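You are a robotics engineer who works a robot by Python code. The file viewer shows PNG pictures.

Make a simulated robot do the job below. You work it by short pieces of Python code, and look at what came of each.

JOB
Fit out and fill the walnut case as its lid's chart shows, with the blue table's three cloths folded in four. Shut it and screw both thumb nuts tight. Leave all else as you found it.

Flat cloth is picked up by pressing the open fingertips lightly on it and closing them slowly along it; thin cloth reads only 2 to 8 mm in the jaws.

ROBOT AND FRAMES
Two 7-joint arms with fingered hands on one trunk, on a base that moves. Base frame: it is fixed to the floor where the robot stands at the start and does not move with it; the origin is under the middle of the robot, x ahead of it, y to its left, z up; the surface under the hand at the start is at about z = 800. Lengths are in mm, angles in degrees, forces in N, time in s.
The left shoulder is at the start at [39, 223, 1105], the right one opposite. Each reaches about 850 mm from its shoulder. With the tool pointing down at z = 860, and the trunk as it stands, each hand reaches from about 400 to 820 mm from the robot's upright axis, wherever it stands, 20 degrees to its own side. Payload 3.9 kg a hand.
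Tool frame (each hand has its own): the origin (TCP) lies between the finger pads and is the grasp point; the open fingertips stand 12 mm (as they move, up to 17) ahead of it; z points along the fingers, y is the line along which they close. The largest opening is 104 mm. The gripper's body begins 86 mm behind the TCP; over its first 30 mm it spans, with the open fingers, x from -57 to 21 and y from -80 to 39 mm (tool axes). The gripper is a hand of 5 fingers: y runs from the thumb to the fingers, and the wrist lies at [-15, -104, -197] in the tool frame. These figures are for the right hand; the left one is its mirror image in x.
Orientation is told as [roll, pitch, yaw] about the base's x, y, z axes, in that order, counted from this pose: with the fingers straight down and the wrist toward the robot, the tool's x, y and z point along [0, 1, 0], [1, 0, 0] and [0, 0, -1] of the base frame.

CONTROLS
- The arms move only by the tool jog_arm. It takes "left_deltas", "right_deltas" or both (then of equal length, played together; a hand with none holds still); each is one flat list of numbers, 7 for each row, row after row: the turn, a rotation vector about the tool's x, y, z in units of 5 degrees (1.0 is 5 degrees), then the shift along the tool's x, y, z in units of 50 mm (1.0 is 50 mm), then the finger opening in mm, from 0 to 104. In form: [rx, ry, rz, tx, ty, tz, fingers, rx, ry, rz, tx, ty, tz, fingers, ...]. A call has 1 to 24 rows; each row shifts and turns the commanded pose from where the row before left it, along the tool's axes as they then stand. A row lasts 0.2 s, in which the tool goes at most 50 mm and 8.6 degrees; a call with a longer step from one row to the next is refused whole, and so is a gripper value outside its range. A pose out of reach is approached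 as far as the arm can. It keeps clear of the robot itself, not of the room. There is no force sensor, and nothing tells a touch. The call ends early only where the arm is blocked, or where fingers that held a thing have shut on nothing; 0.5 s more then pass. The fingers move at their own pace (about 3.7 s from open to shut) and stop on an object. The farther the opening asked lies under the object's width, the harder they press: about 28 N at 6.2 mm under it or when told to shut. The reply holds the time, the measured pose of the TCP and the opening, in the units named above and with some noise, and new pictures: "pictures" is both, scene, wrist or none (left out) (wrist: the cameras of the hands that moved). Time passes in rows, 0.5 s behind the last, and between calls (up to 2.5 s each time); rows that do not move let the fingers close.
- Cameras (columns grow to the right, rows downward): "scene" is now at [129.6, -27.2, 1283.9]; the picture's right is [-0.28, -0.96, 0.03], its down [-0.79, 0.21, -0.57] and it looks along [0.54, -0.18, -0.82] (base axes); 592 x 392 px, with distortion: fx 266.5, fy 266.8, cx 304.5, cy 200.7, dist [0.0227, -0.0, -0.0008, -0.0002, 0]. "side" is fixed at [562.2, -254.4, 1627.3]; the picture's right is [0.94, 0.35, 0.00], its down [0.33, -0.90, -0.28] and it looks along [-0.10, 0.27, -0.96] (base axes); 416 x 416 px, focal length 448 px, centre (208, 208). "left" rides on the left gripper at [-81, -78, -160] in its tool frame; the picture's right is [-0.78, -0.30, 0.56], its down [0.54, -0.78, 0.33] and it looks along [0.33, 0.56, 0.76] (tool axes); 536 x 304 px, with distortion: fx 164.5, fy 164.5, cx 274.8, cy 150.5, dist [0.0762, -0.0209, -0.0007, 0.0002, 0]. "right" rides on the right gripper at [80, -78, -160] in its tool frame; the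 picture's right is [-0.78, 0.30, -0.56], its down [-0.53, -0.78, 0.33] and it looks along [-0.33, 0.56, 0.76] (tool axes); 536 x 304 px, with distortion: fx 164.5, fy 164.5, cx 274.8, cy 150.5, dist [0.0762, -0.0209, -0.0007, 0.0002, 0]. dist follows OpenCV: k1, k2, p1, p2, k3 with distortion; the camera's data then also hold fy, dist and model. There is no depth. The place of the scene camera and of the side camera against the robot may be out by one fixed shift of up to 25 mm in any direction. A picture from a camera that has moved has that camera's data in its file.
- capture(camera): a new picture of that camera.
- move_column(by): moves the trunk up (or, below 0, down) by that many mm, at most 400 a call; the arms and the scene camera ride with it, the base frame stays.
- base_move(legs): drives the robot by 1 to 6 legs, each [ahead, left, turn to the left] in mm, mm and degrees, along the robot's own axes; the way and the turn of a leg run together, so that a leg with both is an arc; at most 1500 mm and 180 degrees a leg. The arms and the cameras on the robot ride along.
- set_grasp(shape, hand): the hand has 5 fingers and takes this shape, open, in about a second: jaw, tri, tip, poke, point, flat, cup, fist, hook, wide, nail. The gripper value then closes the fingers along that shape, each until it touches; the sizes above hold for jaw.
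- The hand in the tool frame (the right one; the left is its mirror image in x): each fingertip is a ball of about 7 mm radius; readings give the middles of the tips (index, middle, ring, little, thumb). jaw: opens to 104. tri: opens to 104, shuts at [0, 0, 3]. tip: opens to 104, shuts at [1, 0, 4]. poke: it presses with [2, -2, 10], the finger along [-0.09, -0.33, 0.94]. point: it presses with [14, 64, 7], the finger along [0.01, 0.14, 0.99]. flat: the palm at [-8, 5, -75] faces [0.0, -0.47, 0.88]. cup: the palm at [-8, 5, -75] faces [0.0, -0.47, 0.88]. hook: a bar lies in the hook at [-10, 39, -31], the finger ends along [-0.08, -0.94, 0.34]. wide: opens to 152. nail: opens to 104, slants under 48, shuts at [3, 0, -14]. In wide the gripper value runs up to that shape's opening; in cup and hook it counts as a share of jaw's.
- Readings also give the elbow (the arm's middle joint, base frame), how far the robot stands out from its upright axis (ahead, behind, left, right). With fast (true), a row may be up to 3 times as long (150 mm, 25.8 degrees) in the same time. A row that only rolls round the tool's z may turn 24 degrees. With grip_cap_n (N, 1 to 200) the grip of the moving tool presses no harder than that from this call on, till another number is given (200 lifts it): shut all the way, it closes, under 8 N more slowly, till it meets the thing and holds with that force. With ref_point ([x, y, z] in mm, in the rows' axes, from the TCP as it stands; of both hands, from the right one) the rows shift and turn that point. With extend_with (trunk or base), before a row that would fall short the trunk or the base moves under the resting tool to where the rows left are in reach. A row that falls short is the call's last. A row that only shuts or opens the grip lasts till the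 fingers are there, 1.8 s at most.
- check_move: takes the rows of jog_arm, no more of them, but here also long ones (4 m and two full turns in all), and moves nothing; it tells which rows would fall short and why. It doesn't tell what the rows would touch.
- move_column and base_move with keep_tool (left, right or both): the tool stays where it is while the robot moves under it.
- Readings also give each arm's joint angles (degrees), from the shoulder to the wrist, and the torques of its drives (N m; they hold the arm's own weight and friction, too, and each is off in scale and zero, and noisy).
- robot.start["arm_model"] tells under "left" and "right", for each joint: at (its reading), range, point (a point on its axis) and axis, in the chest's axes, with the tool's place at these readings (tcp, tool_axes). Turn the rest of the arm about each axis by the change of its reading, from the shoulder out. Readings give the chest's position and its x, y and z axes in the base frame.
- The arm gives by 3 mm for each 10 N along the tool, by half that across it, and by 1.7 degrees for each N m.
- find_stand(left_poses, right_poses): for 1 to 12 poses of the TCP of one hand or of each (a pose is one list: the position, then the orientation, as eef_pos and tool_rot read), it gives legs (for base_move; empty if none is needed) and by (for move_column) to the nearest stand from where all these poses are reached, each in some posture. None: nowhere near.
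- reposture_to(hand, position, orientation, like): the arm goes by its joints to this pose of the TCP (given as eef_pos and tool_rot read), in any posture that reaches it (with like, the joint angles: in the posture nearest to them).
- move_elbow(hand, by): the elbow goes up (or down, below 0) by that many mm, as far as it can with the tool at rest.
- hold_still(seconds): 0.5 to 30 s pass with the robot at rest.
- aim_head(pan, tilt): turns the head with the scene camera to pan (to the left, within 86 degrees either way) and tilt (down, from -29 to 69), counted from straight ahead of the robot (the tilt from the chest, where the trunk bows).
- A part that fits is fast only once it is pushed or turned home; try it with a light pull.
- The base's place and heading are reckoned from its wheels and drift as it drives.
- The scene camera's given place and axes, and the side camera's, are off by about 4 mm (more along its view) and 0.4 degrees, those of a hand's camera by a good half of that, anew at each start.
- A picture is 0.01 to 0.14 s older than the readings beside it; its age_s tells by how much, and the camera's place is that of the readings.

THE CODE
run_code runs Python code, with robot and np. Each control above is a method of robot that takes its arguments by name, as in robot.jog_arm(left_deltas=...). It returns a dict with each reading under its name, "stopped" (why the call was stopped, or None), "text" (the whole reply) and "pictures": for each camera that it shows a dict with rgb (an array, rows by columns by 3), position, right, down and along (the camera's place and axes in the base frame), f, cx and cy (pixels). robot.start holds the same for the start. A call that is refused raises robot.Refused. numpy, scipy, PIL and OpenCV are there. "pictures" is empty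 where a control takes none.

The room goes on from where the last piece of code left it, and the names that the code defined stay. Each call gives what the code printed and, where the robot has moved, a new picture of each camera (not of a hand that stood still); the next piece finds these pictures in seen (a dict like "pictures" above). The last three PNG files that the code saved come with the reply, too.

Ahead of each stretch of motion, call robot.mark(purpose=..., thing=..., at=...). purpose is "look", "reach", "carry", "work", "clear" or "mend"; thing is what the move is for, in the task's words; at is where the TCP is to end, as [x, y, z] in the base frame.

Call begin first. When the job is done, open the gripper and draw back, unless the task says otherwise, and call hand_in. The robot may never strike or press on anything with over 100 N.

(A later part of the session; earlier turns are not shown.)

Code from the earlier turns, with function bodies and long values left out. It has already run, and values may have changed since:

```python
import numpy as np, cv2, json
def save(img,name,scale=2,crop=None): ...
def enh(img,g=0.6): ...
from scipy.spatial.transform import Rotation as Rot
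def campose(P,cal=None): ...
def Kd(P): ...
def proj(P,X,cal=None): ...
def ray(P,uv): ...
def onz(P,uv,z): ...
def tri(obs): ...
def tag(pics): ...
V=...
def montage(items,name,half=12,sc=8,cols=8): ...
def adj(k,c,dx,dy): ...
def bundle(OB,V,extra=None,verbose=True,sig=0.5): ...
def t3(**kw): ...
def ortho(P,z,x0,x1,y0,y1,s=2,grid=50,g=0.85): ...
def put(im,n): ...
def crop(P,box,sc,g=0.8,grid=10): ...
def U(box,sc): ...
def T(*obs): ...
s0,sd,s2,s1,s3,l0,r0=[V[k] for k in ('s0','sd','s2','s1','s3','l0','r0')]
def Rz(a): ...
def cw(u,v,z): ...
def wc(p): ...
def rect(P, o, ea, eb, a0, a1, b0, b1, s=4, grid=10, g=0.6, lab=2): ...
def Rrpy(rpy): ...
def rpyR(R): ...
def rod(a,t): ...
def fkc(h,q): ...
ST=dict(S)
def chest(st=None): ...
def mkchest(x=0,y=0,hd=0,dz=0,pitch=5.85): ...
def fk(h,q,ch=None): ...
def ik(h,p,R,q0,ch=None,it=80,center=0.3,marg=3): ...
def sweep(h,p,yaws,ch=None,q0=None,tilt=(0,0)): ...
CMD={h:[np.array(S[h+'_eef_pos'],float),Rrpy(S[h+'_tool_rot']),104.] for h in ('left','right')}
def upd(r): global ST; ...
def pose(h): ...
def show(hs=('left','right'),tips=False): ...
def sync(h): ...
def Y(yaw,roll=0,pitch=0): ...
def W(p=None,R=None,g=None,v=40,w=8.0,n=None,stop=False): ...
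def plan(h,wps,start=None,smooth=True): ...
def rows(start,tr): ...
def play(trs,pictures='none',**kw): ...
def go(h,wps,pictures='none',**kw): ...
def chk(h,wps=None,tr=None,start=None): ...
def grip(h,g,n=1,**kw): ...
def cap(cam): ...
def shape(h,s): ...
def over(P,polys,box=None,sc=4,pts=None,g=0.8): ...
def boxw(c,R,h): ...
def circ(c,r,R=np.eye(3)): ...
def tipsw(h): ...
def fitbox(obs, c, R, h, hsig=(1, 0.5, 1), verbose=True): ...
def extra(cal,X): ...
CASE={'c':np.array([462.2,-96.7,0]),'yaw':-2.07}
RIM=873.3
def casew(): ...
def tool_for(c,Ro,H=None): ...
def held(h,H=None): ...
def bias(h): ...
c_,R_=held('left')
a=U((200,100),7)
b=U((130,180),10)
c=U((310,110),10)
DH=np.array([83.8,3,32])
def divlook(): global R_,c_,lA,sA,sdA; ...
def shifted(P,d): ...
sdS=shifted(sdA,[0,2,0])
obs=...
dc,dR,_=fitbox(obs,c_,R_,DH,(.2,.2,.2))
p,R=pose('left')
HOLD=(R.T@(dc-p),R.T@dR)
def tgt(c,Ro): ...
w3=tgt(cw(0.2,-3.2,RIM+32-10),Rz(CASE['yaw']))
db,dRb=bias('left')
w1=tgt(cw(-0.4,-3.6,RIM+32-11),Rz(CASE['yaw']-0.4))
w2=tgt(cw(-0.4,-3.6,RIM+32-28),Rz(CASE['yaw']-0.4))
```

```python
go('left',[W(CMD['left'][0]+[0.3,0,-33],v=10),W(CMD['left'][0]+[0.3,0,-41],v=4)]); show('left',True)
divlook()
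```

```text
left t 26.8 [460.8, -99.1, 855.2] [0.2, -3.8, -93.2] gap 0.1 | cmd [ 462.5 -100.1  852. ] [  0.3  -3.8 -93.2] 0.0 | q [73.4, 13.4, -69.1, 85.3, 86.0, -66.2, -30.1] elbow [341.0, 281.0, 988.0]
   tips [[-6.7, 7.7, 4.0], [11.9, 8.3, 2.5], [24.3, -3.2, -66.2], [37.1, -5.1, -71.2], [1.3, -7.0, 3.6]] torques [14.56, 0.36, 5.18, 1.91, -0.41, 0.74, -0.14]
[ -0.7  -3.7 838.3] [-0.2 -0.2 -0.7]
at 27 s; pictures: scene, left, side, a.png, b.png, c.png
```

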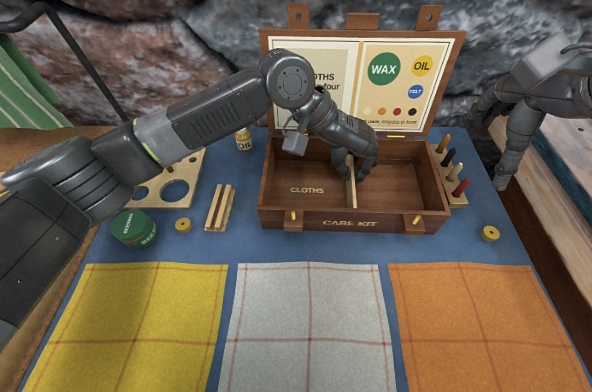

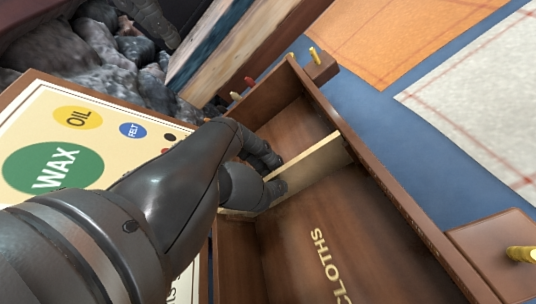

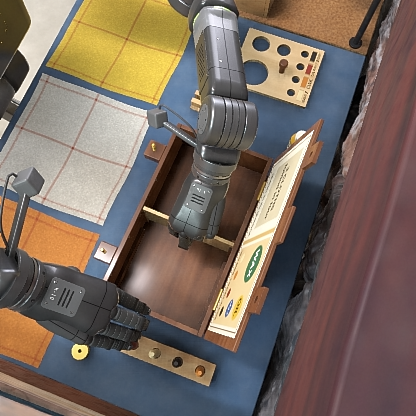

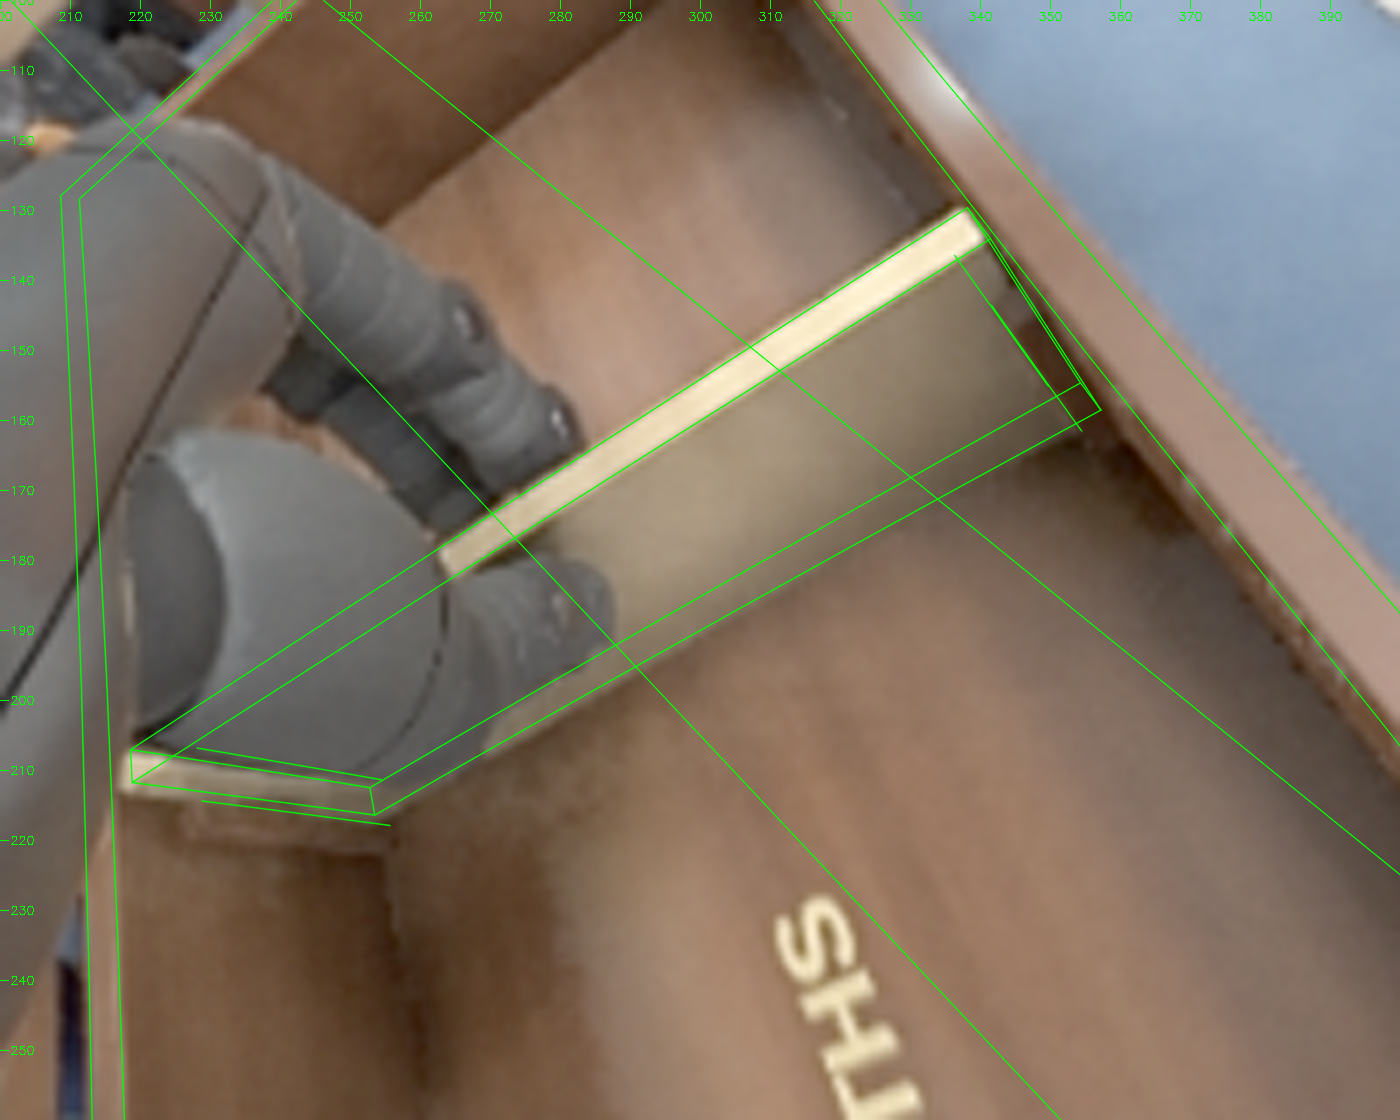

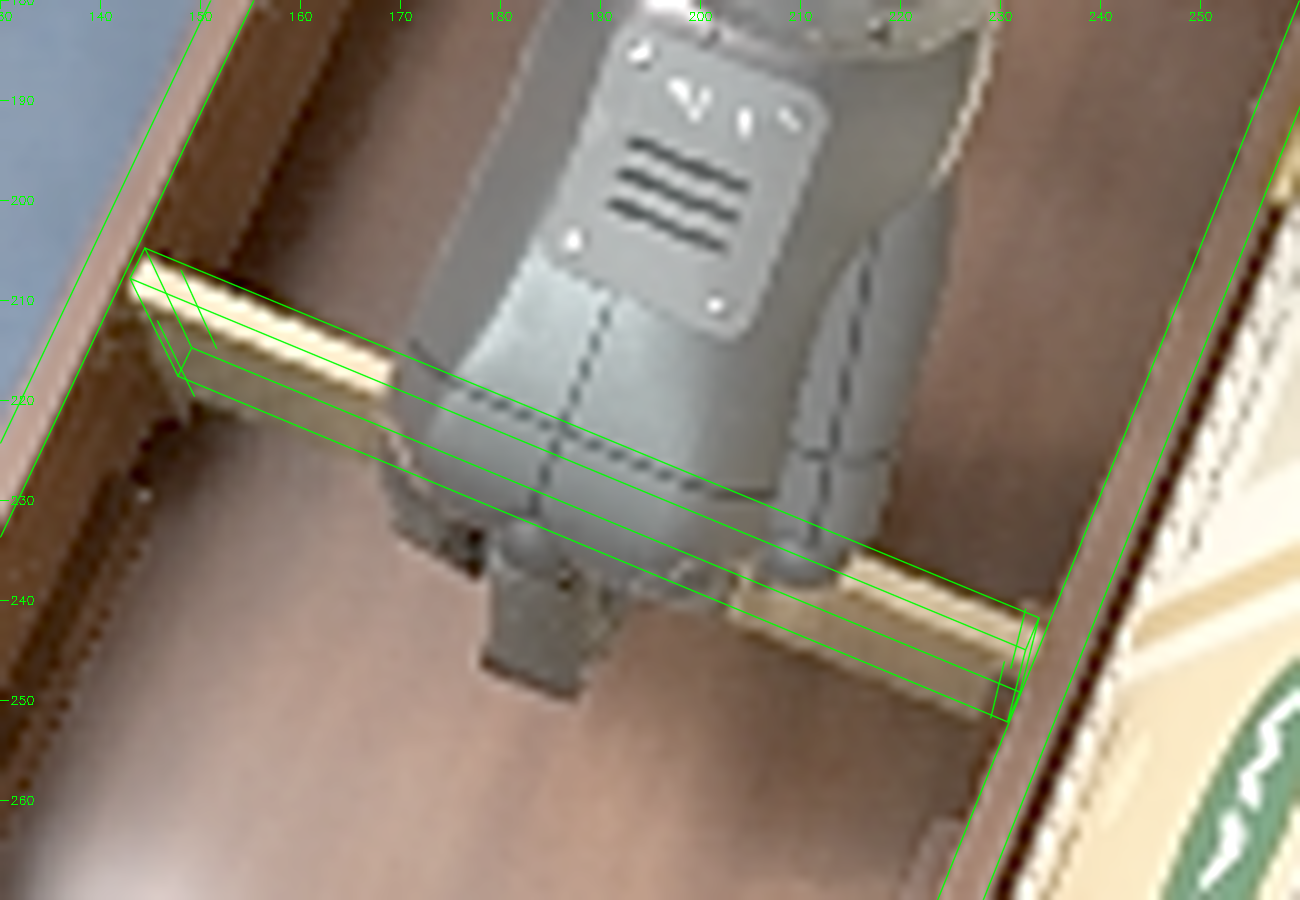

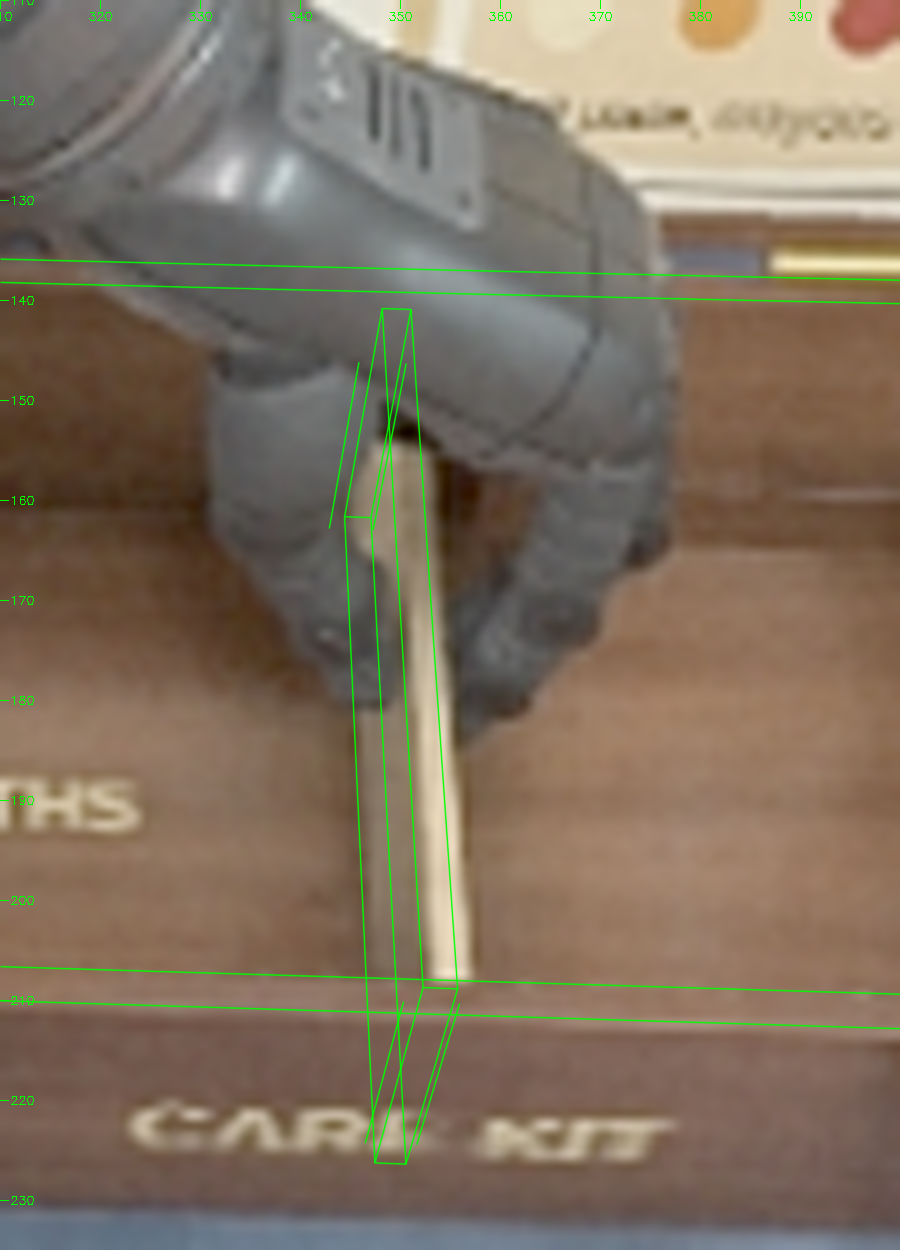

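```python
a=U((0,130),7); b=U((130,30),7); c=U((370,220),7)
KN=tri([(s0,a(516,493)),(s2,c(641,243))])[0]; print(KN)
def cyl(x,y,z0,z1,r): return [circ([x,y,z0],r),circ([x,y,z1],r)]
kn=cyl(519.5,287.5,807,827,5.5)+cyl(519.5,287.5,827,835,9)
ims=[]
for P in (s0,s2,V['s4'],V['sd3'],V['l3'],V['s8']):
    uv=proj(P,[519.5,287.5,822])[0].astype(int); bx=(uv[0]-16,uv[1]-16,uv[0]+16,uv[1]+16)
    H_,W_=P['rgb'].shape[:2]
    if bx[3]>H_: bx=(bx[0],H_-32,bx[2],H_)
    ims.append(np.vstack([crop(P,bx,9),over(P,kn,bx,9)]))
put(np.hstack(ims),'a.png')
put(np.hstack([rect(P,[0,0,807],[0,1,0],[1,0,0],210,380,410,600,s=4,g=0.9) for P in (V['sd4'],V['s4'])]),'b.png')
```

```text
[521.5 288.1 833.9]
at 27 s; pictures: a.png, b.png
```

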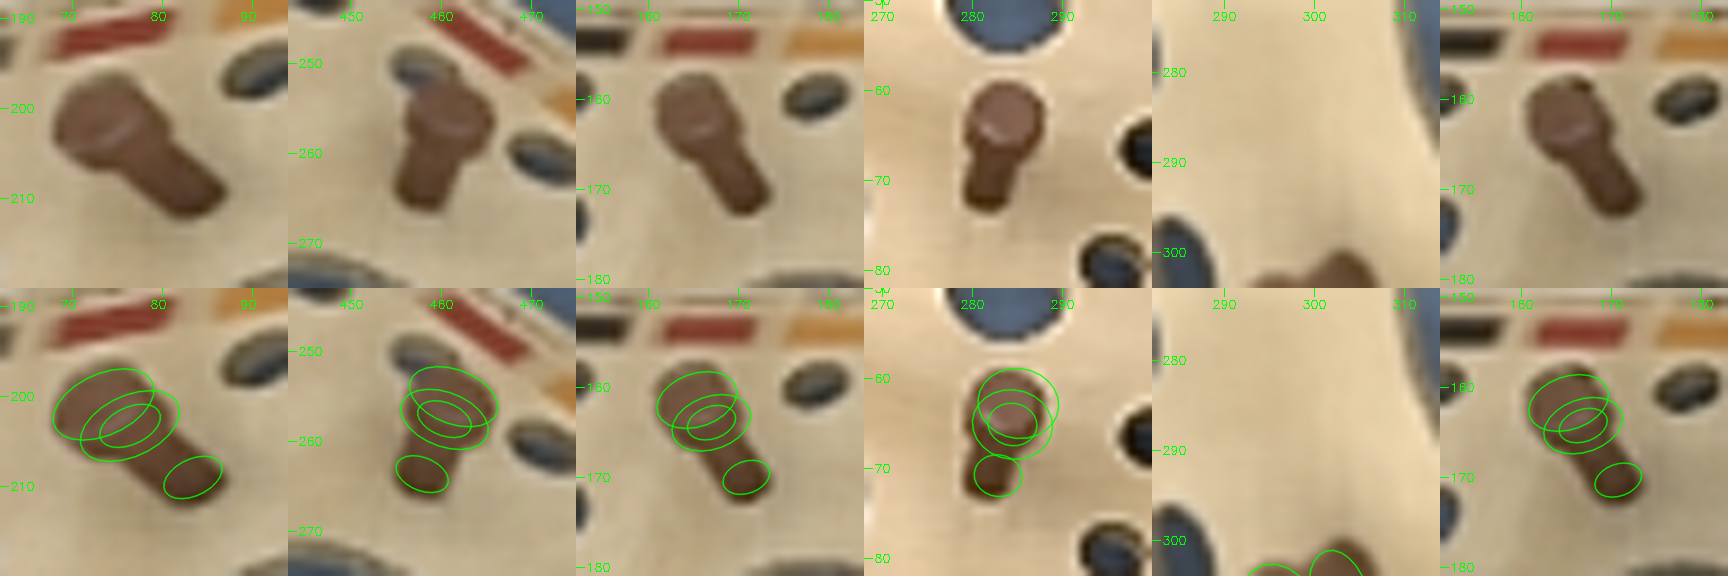

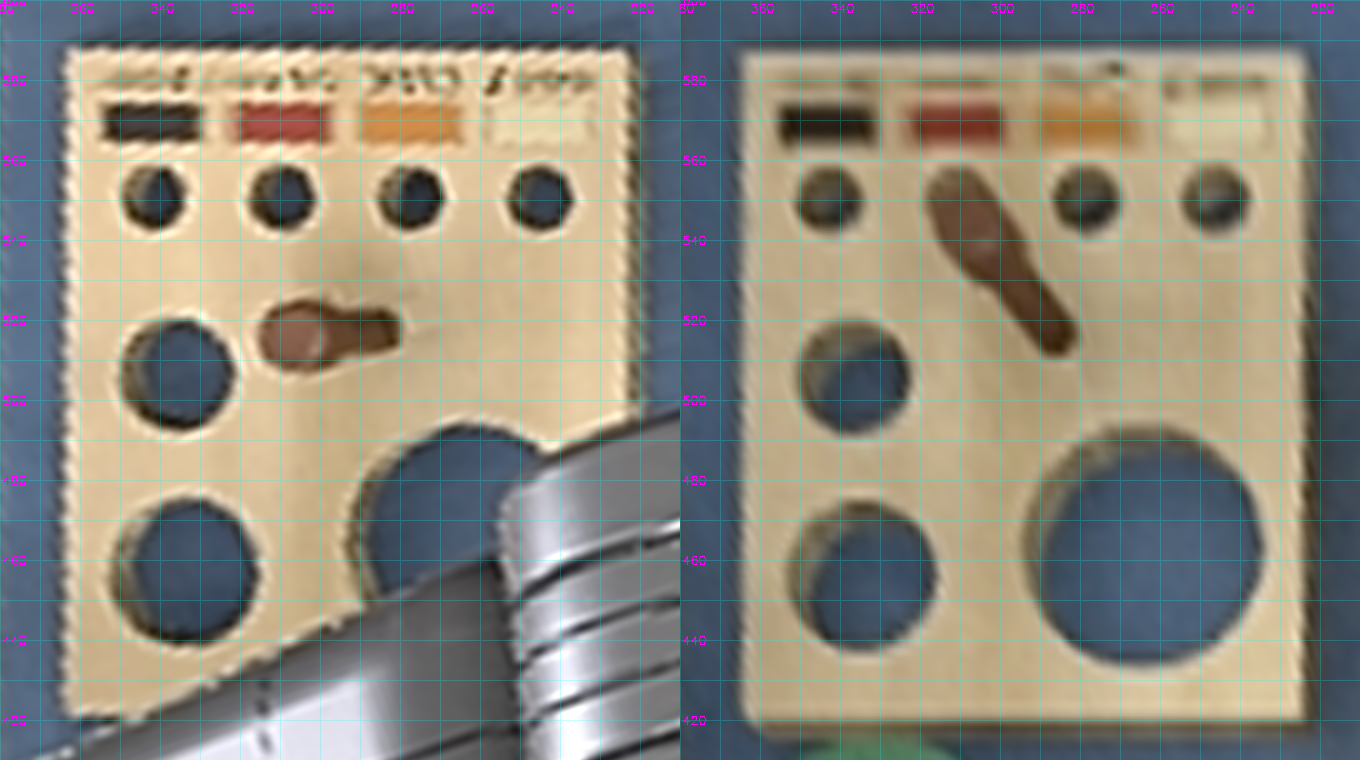

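```python
robot.mark(purpose="clear",thing="divider",at=[461,-99,915])
p0=CMD['left'][0].copy()
wp0=[W(p0+[0,0,2],None,22,n=4,stop=True),W(p0+[0,0,62],v=30)]
tr0=plan('left',wp0)
wp=[W([455,60,945],Y(-25),34),W([490,240,930],Y(55),40),W([518,286.5,885],Y(84),40)]
tr=plan('left',wp0+wp); print(len(tr),chk('left',tr=tr))
```

```text
32 every row is in reach
left fingertips at the last pose, as now bent (base frame): [[525.0, 294.0, 882.0], [507.0, 296.0, 883.0], [492.0, 286.0, 952.0], [480.0, 286.0, 957.0], [516.0, 280.0, 883.0]]
at 27 s; pictures: scene, side
```

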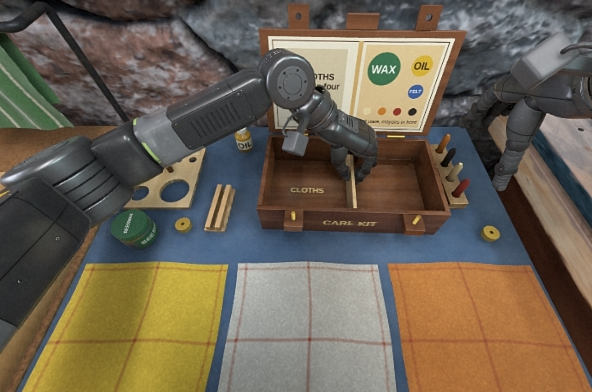

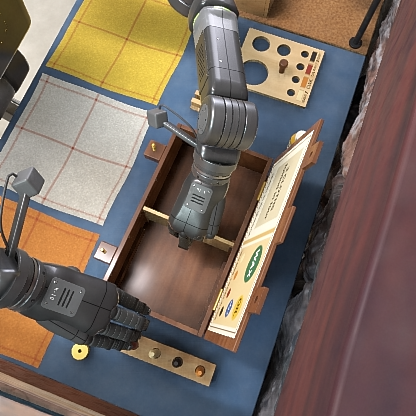

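```python
def hand_spheres(h,g,shp='tri'):
    o=g/2+8; L=[]
    def seg(a,b,r0,r1,n,nm):
        for t in np.linspace(0,1,n): L.append((np.array(a)*(1-t)+np.array(b)*t,r0*(1-t)+r1*t,nm))
    fx={'tri':[9,-9],'tip':[2],'jaw':[6,-11,-28],'nail':[3,-11]}[shp]
    for x,xm in zip(fx,[12,-9,-28]):
        pip=[(x+xm)/2,40+o*0.38,-40]; seg([xm,22,-80],pip,11,10,4,'finger'); seg(pip,[x,o,3.5],10,7.5,5,'finger')
    if shp!='jaw':
        for x in [-9,-28,-46][(1 if shp!='tip' else 0):]:
            seg([x,18,-80],[x,25,-42],11,10,3,'curled'); seg([x,25,-42],[x+5,-6,-56],10,8,3,'curled')
    else: seg([-46,15,-80],[-45,35+o*.35,-50],10,9,3,'finger'); seg([-45,35+o*.35,-50],[-43,o,-15],9,7,3,'finger')
    seg([0,-45,-95],[0,-30-o*0.4,-50],20,15,3,'thumb'); seg([0,-30-o*0.4,-50],[0,-o,3],12,7.5,6,'thumb')
    for x in (2,-18,-38): seg([x,12,-88],[x*0.6-7,-55,-135],20,27,5,'palm')
    L.append((np.array([-15,-71,-153.]),40,'flange')); L.append((np.array([-15,-104,-197.]),55,'wrist'))
    seg([0,-80,-165],[80,-85,-170],12,12,4,'cam'); L.append((np.array([84,-85,-170.]),26,'cam'))
    C=np.array([l[0] for l in L],float); 
    if h=='left': C[:,0]*=-1
    return C,np.array([l[1] for l in L]),[l[2] for l in L]
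def sdbox(P,c,R,hf):
    q=np.abs((P-c)@R)-hf; return np.linalg.norm(np.maximum(q,0),axis=1)+np.minimum(q.max(1),0)
LIDA=104.0
def lidframe(ang):
    R=Rz(CASE['yaw'])@Rot.from_euler('y',ang,degrees=True).as_matrix(); return cw(95,0,RIM+1),R   # lid axes: -x runs to its front edge when shut
def obstacles(lid=None,inside=False):
    lid=LIDA if lid is None else lid; o,R=lidframe(lid); Rc=Rz(CASE['yaw']); I=np.eye(3)
    O={'lid':(o+R@np.array([-95,0,3.]),R,np.array([93,165,4.])),'lugs':(o+R@np.array([-203,0,3.]),R,np.array([16,116,4.])),
       'wall':(np.array([772,0,1000.]),I,np.array([100,2000,1000.])),'beam':(np.array([750,0,1310.]),I,np.array([100,2000,200.])),
       'crate':(np.array([250,560,845.]),I,np.array([210,158,47.])),'rtable':(np.array([250,-930,700.]),I,np.array([420,500,RT-700.])),
       'table':(np.array([355,0,780.]),I,np.array([315,900,20.]))}
    for nm,u,v,hu,hv in (('front',-88.5,0,3.5,165),('back',88.5,0,3.5,165),('lwall',0,161.3,92,3.7),('rwall',0,-161.3,92,3.7),('div',0,-5,85,3)):
        O[nm]=(cw(u,v,836.7),Rc,np.array([hu,hv,36.7 if nm!='div' else 34]))
    for nm,v in (('studL',100),('studR',-100)): O[nm]=(cw(-108,v,876),Rc,np.array([16,16,18.]))
    O.update(EXTRA); return O
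EXTRA={}; RT=840
def clear(h,tr,shp=None,lim=25,lid=None,skip=(),ch=None,q0=None):
    shp=shp or ST[h+'_shape']; O=obstacles(lid); best={}; q=np.array(ST[h+'_joint angles'] if q0 is None else q0); worst=(0,999)
    for i,(p,R,g) in enumerate(tr):
        C,r,nm=hand_spheres(h,g,shp); P=p+C@R.T
        q,e,m=ik(h,p,R,q,ch,it=30); worst=(max(worst[0],e),min(worst[1],m)); J=fk(h,q,ch)[2]
        fa=np.linspace(J[3],J[5],6); P=np.vstack([P,fa]); r=np.concatenate([r,[58,50,45,45,45,45]]); nm=nm+['elbow']+['forearm']*5
        for k,(c,Rb,hf) in O.items():
            if k in skip: continue
            d=sdbox(P,c,Rb,hf)-r; j=d.argmin()
            if k not in best or d[j]<best[k][0]: best[k]=(round(float(d[j]),1),nm[j],i)
    print('ik err %.1f margin %.0f'%worst,'end q',np.round(q),{k:v for k,v in best.items() if v[0]<lim})
    return q
print('right table edge',T((s0,np.array([1776,1105])/3),(s0,np.array([1776,1105])/3+.01))[0] if 0 else '')
for P,uv in ((s0,(1500,750)),(s3,(1000,780)),(s3,(1000,850)),(sd,(200,1185))): 
    o,v=ray(P,np.array(uv)/3); print([np.round(o+v*(z-o[2])/v[2]) for z in (800,850,900)])
clear('left',tr)
```

```text
right table edge 
[array([ 227., -467.,  800.]), array([ 216., -421.,  850.]), array([ 205., -374.,  900.])]
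[array([ 247., -500.,  800.]), array([ 232., -460.,  850.]), array([ 218., -420.,  900.])]
[array([ 214., -445.,  800.]), array([ 203., -410.,  850.]), array([ 192., -376.,  900.])]
[array([ 366., -433.,  800.]), array([ 378., -423.,  850.]), array([ 390., -412.,  900.])]
ik err 0.0 margin 20 end q [ 117.   34. -124.   95.   82.  -95.  140.] {'div': (-3.2, 'finger', 0)}
at 27 s; pictures: none, as the robot has not moved
```

```python
tr=plan('left',wp0+wp)
play({'left':tr[:9]})
robot.mark(purpose="reach",thing="well plate",at=[518,286.5,832])
play({'left':tr[9:]}); show('left',True)
V['l5']=cap('left'); V['sd5']=cap('side'); V['s9']=cap('scene')
PL=boxw([504.1,293.9,803.3],np.eye(3),[83.4,70.4,3.2]); kn=cyl(518,286.5,807,826,5.5)+cyl(518,286.5,826,835.5,8.5)
put(over(V['l5'],PL+kn,(180,60,460,304),5,pts=tipsw('left')),'a.png')
put(over(V['s9'],casew()+boxw(cw(0,-5,838),Rz(CASE['yaw']),DH),(240,120,480,245),6),'b.png')
```

```text
left t 36.0 [517.5, 286.7, 886.6] [0.2, 0.0, 83.8] gap 39.0 | cmd [518.  286.5 885. ] [ 0.  0. 84.] 40.0 | q [103.1, 39.6, -104.1, 95.3, 70.2, -107.9, 136.6] elbow [302.0, 417.0, 1135.0]
   tips [[-7.9, 25.7, 3.3], [9.3, 27.4, 3.1], [24.5, -6.7, -55.1], [35.6, -8.7, -61.8], [0.3, -28.7, 3.1]] torques [15.04, -0.7, 5.96, -0.38, -0.43, -0.65, 0.04]
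at 36 s; pictures: scene, left, side, a.png, b.png
```

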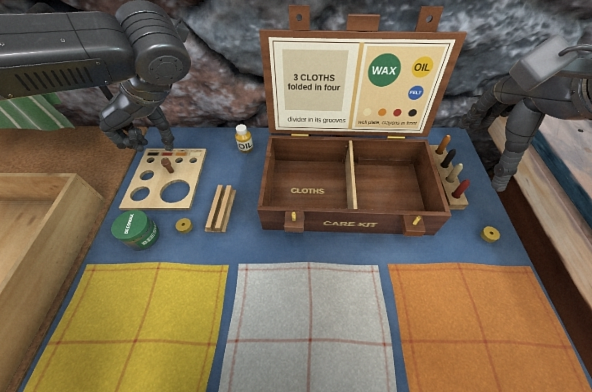

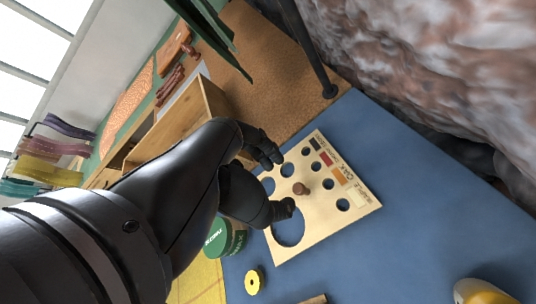

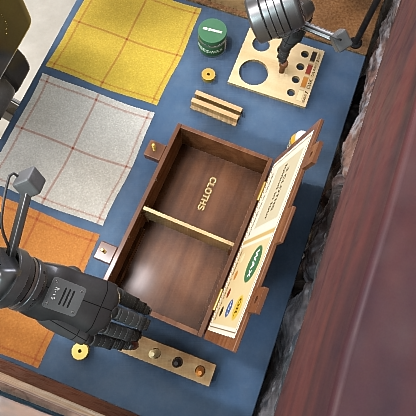

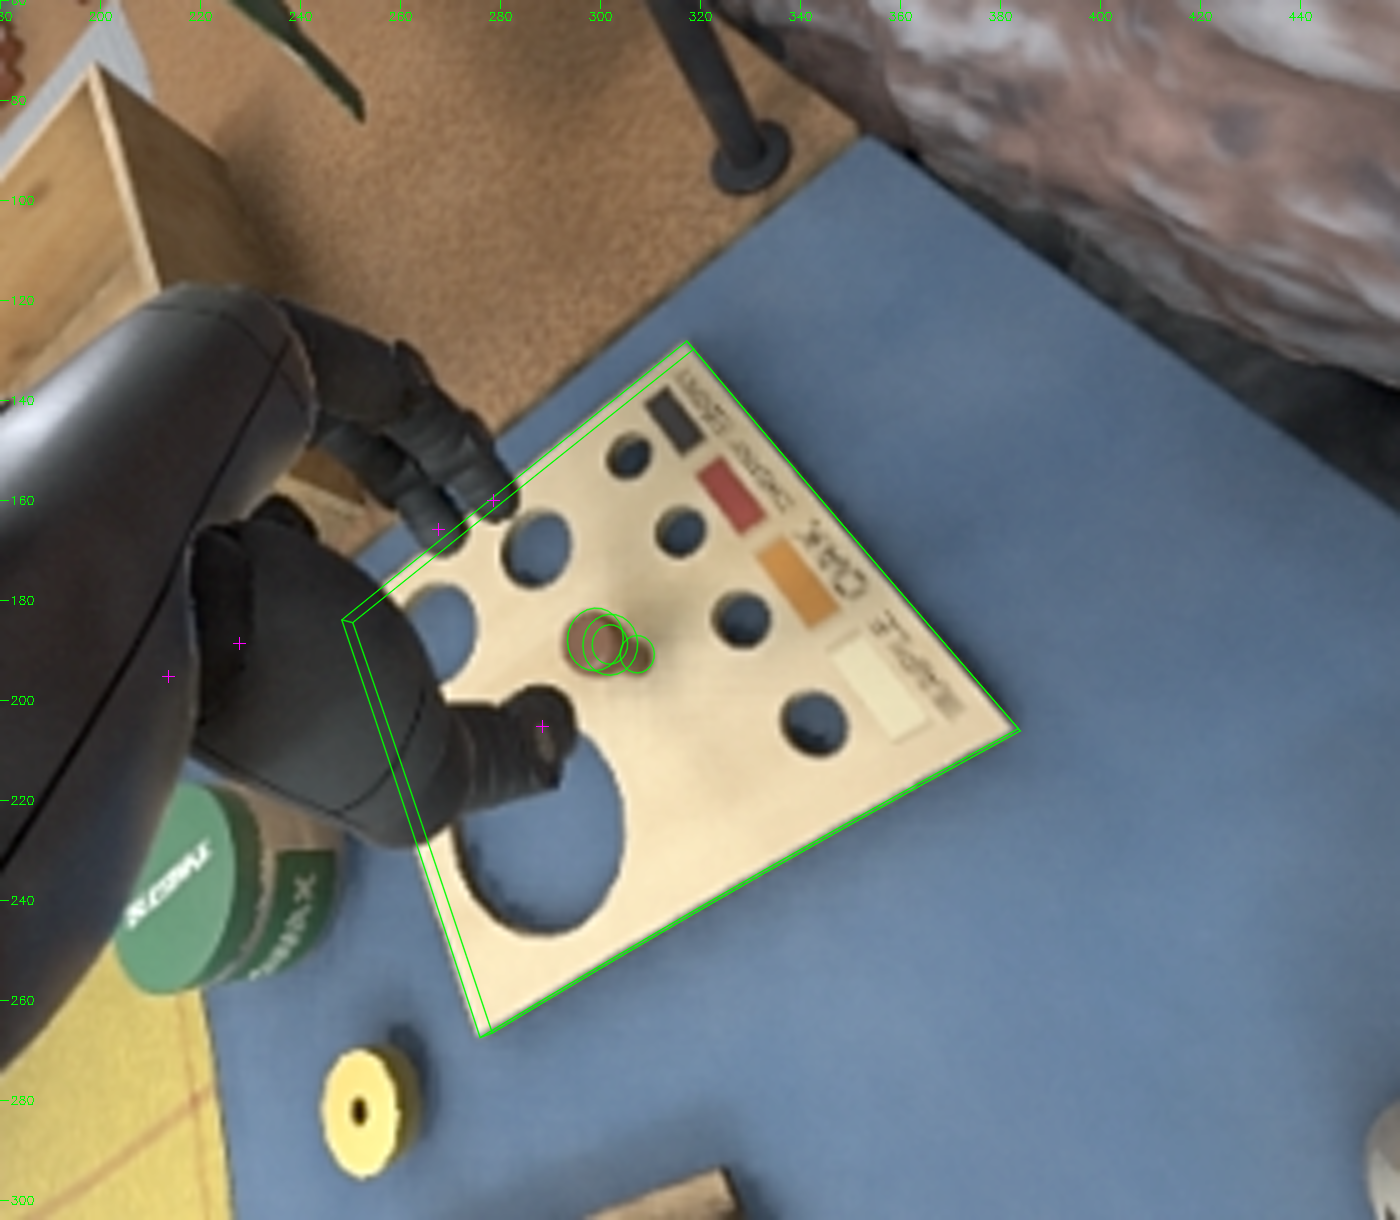

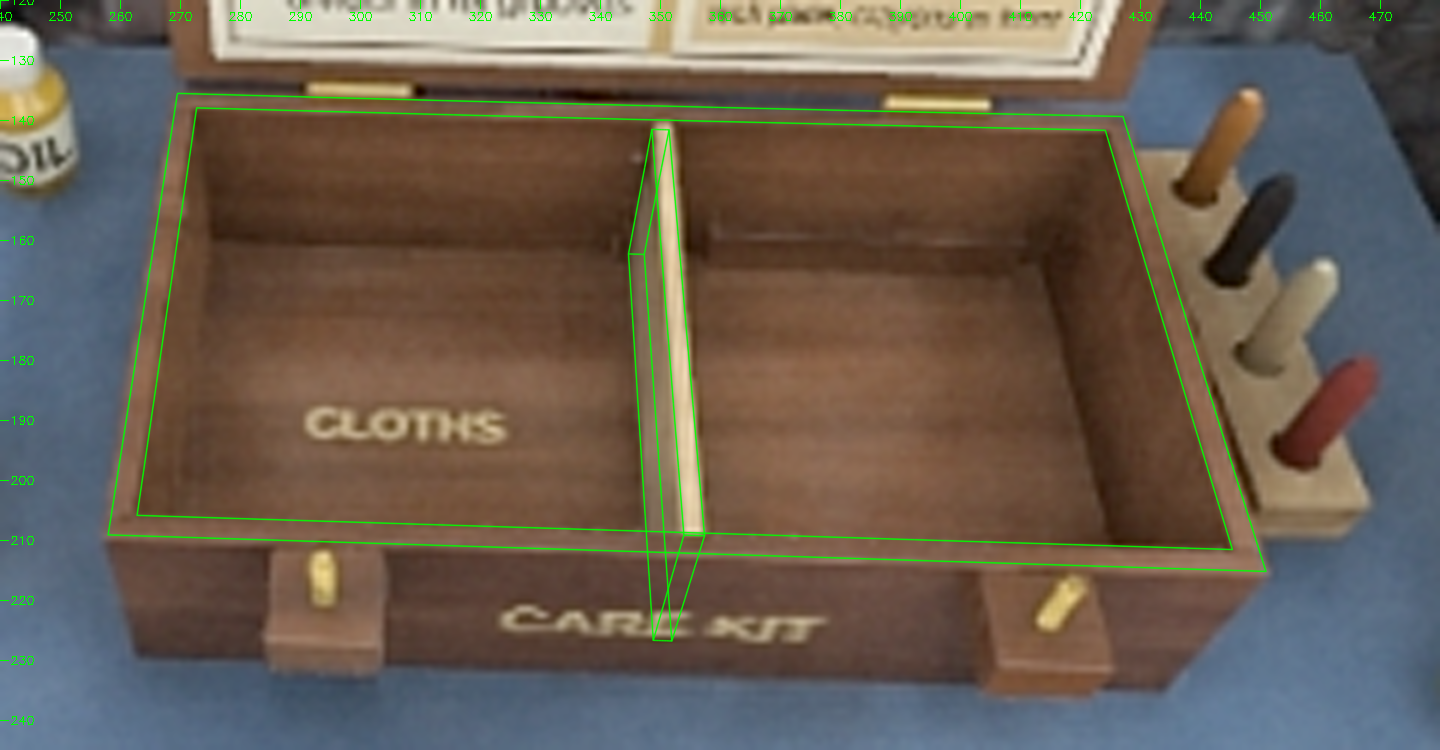

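```python
go('left',[W([518.2,285.0,831.0],Y(84),30,v=18)])
grip('left',0,1,grip_cap_n=22); show('left',True)
lA=cap('left')
put(over(lA,PL+kn,(200,60,480,304),5,pts=tipsw('left')),'a.png')
put(over(cap('scene'),PL+kn,(110,120,220,215),10,pts=tipsw('left')),'b.png')
```

```text
left t 39.1 [517.1, 285.3, 832.6] [0.3, 0.0, 83.8] gap 11.1 | cmd [518.2 285.  831. ] [ 0.  0. 84.] 0 | q [99.4, 38.2, -108.2, 94.2, 68.0, -102.5, 139.7] elbow [308.0, 411.0, 1114.0]
   tips [[-8.0, 8.0, 2.3], [8.8, 9.9, 2.9], [25.2, -6.8, -59.7], [35.8, -7.6, -65.9], [-1.0, -9.5, 1.2]] torques [16.17, -0.15, 5.85, -0.47, -0.5, -0.65, 0.01]
at 39 s; pictures: scene, left, side, a.png, b.png
```

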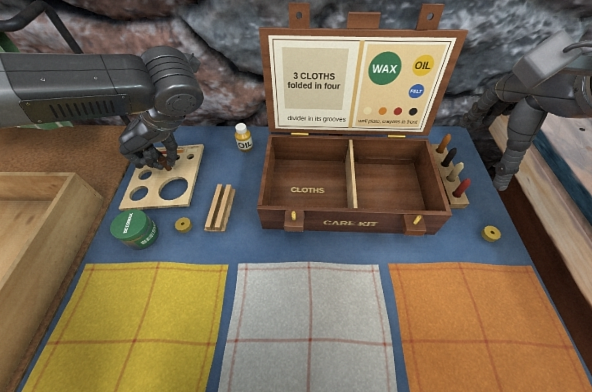

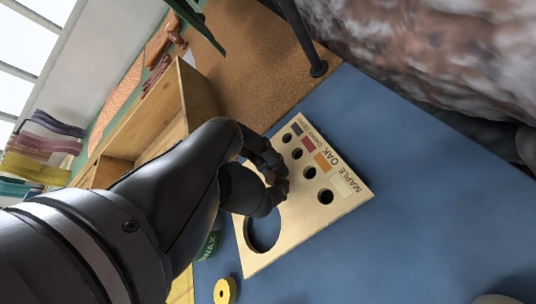

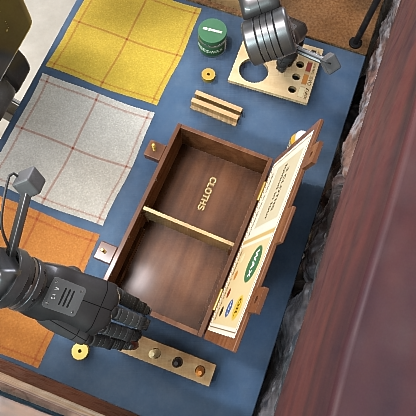

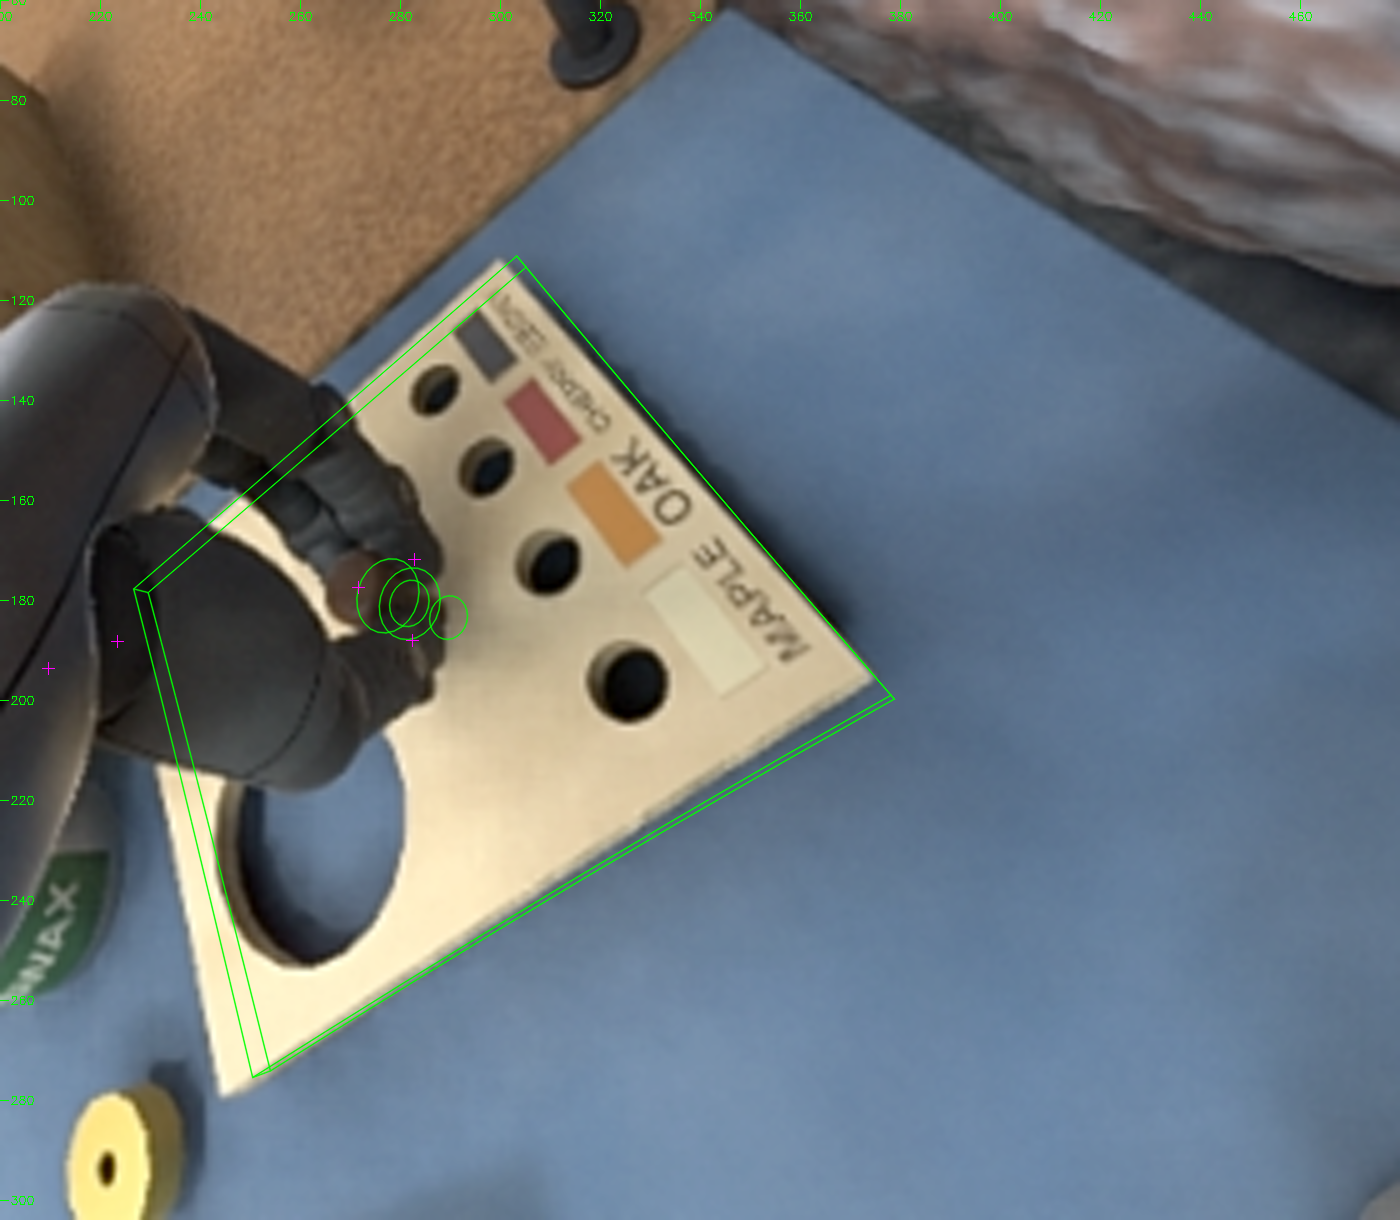

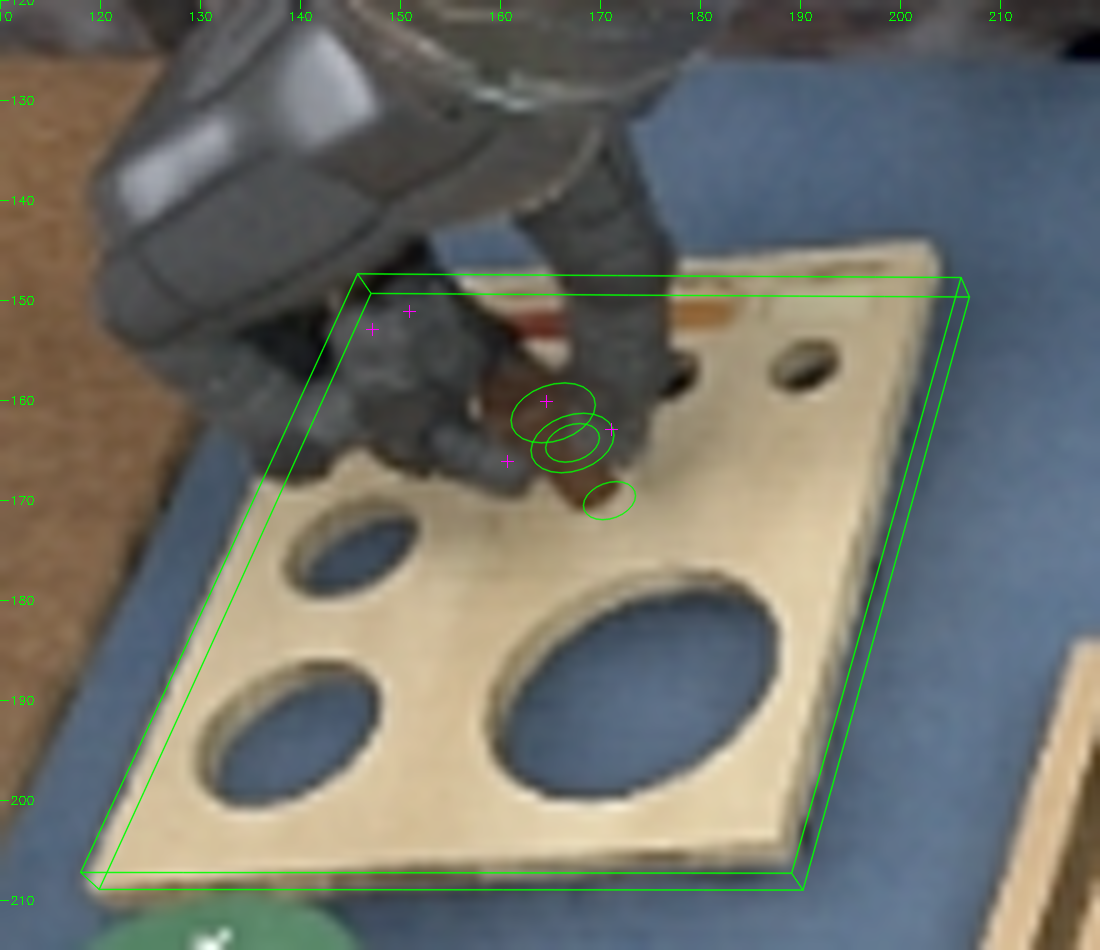

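```python
robot.mark(purpose="carry",thing="well plate",at=cw(-14,-78,850).tolist())
go('left',[W([518.2,285.0,850],v=10),W([505,270,935],v=25)]); show('left',True)
lA=cap('left'); sA=cap('scene'); sdA=cap('side')
p,R=pose('left'); d=p-np.array([517.1,285.3,832.6])
PL=boxw(np.array([504.1,293.9,803.3])+d,np.eye(3),[83.4,70.4,3.2])
put(over(lA,PL,(200,60,480,304),5,pts=tipsw('left')),'a.png')
put(over(sA,PL,(70,80,220,200),8,pts=tipsw('left')),'b.png')
put(over(sdA,PL,(210,0,350,100),9,pts=tipsw('left')),'c.png')
```

```text
left t 41.0 [504.1, 270.1, 936.4] [0.2, 0.0, 83.8] gap 5.9 | cmd [505. 270. 935.] [ 0.  0. 84.] 0.0 | q [118.2, 36.4, -115.1, 98.5, 82.8, -105.3, 139.5] elbow [297.0, 403.0, 1199.0]
   tips [[-9.7, 6.1, 2.1], [5.6, 10.0, 4.4], [25.2, -4.0, -65.7], [37.4, -4.7, -71.3], [-0.7, -8.9, 2.4]] torques [15.36, -0.97, 5.79, -1.78, -0.54, -0.7, -0.03]
at 41 s; pictures: scene, left, side, a.png, b.png, c.png
```

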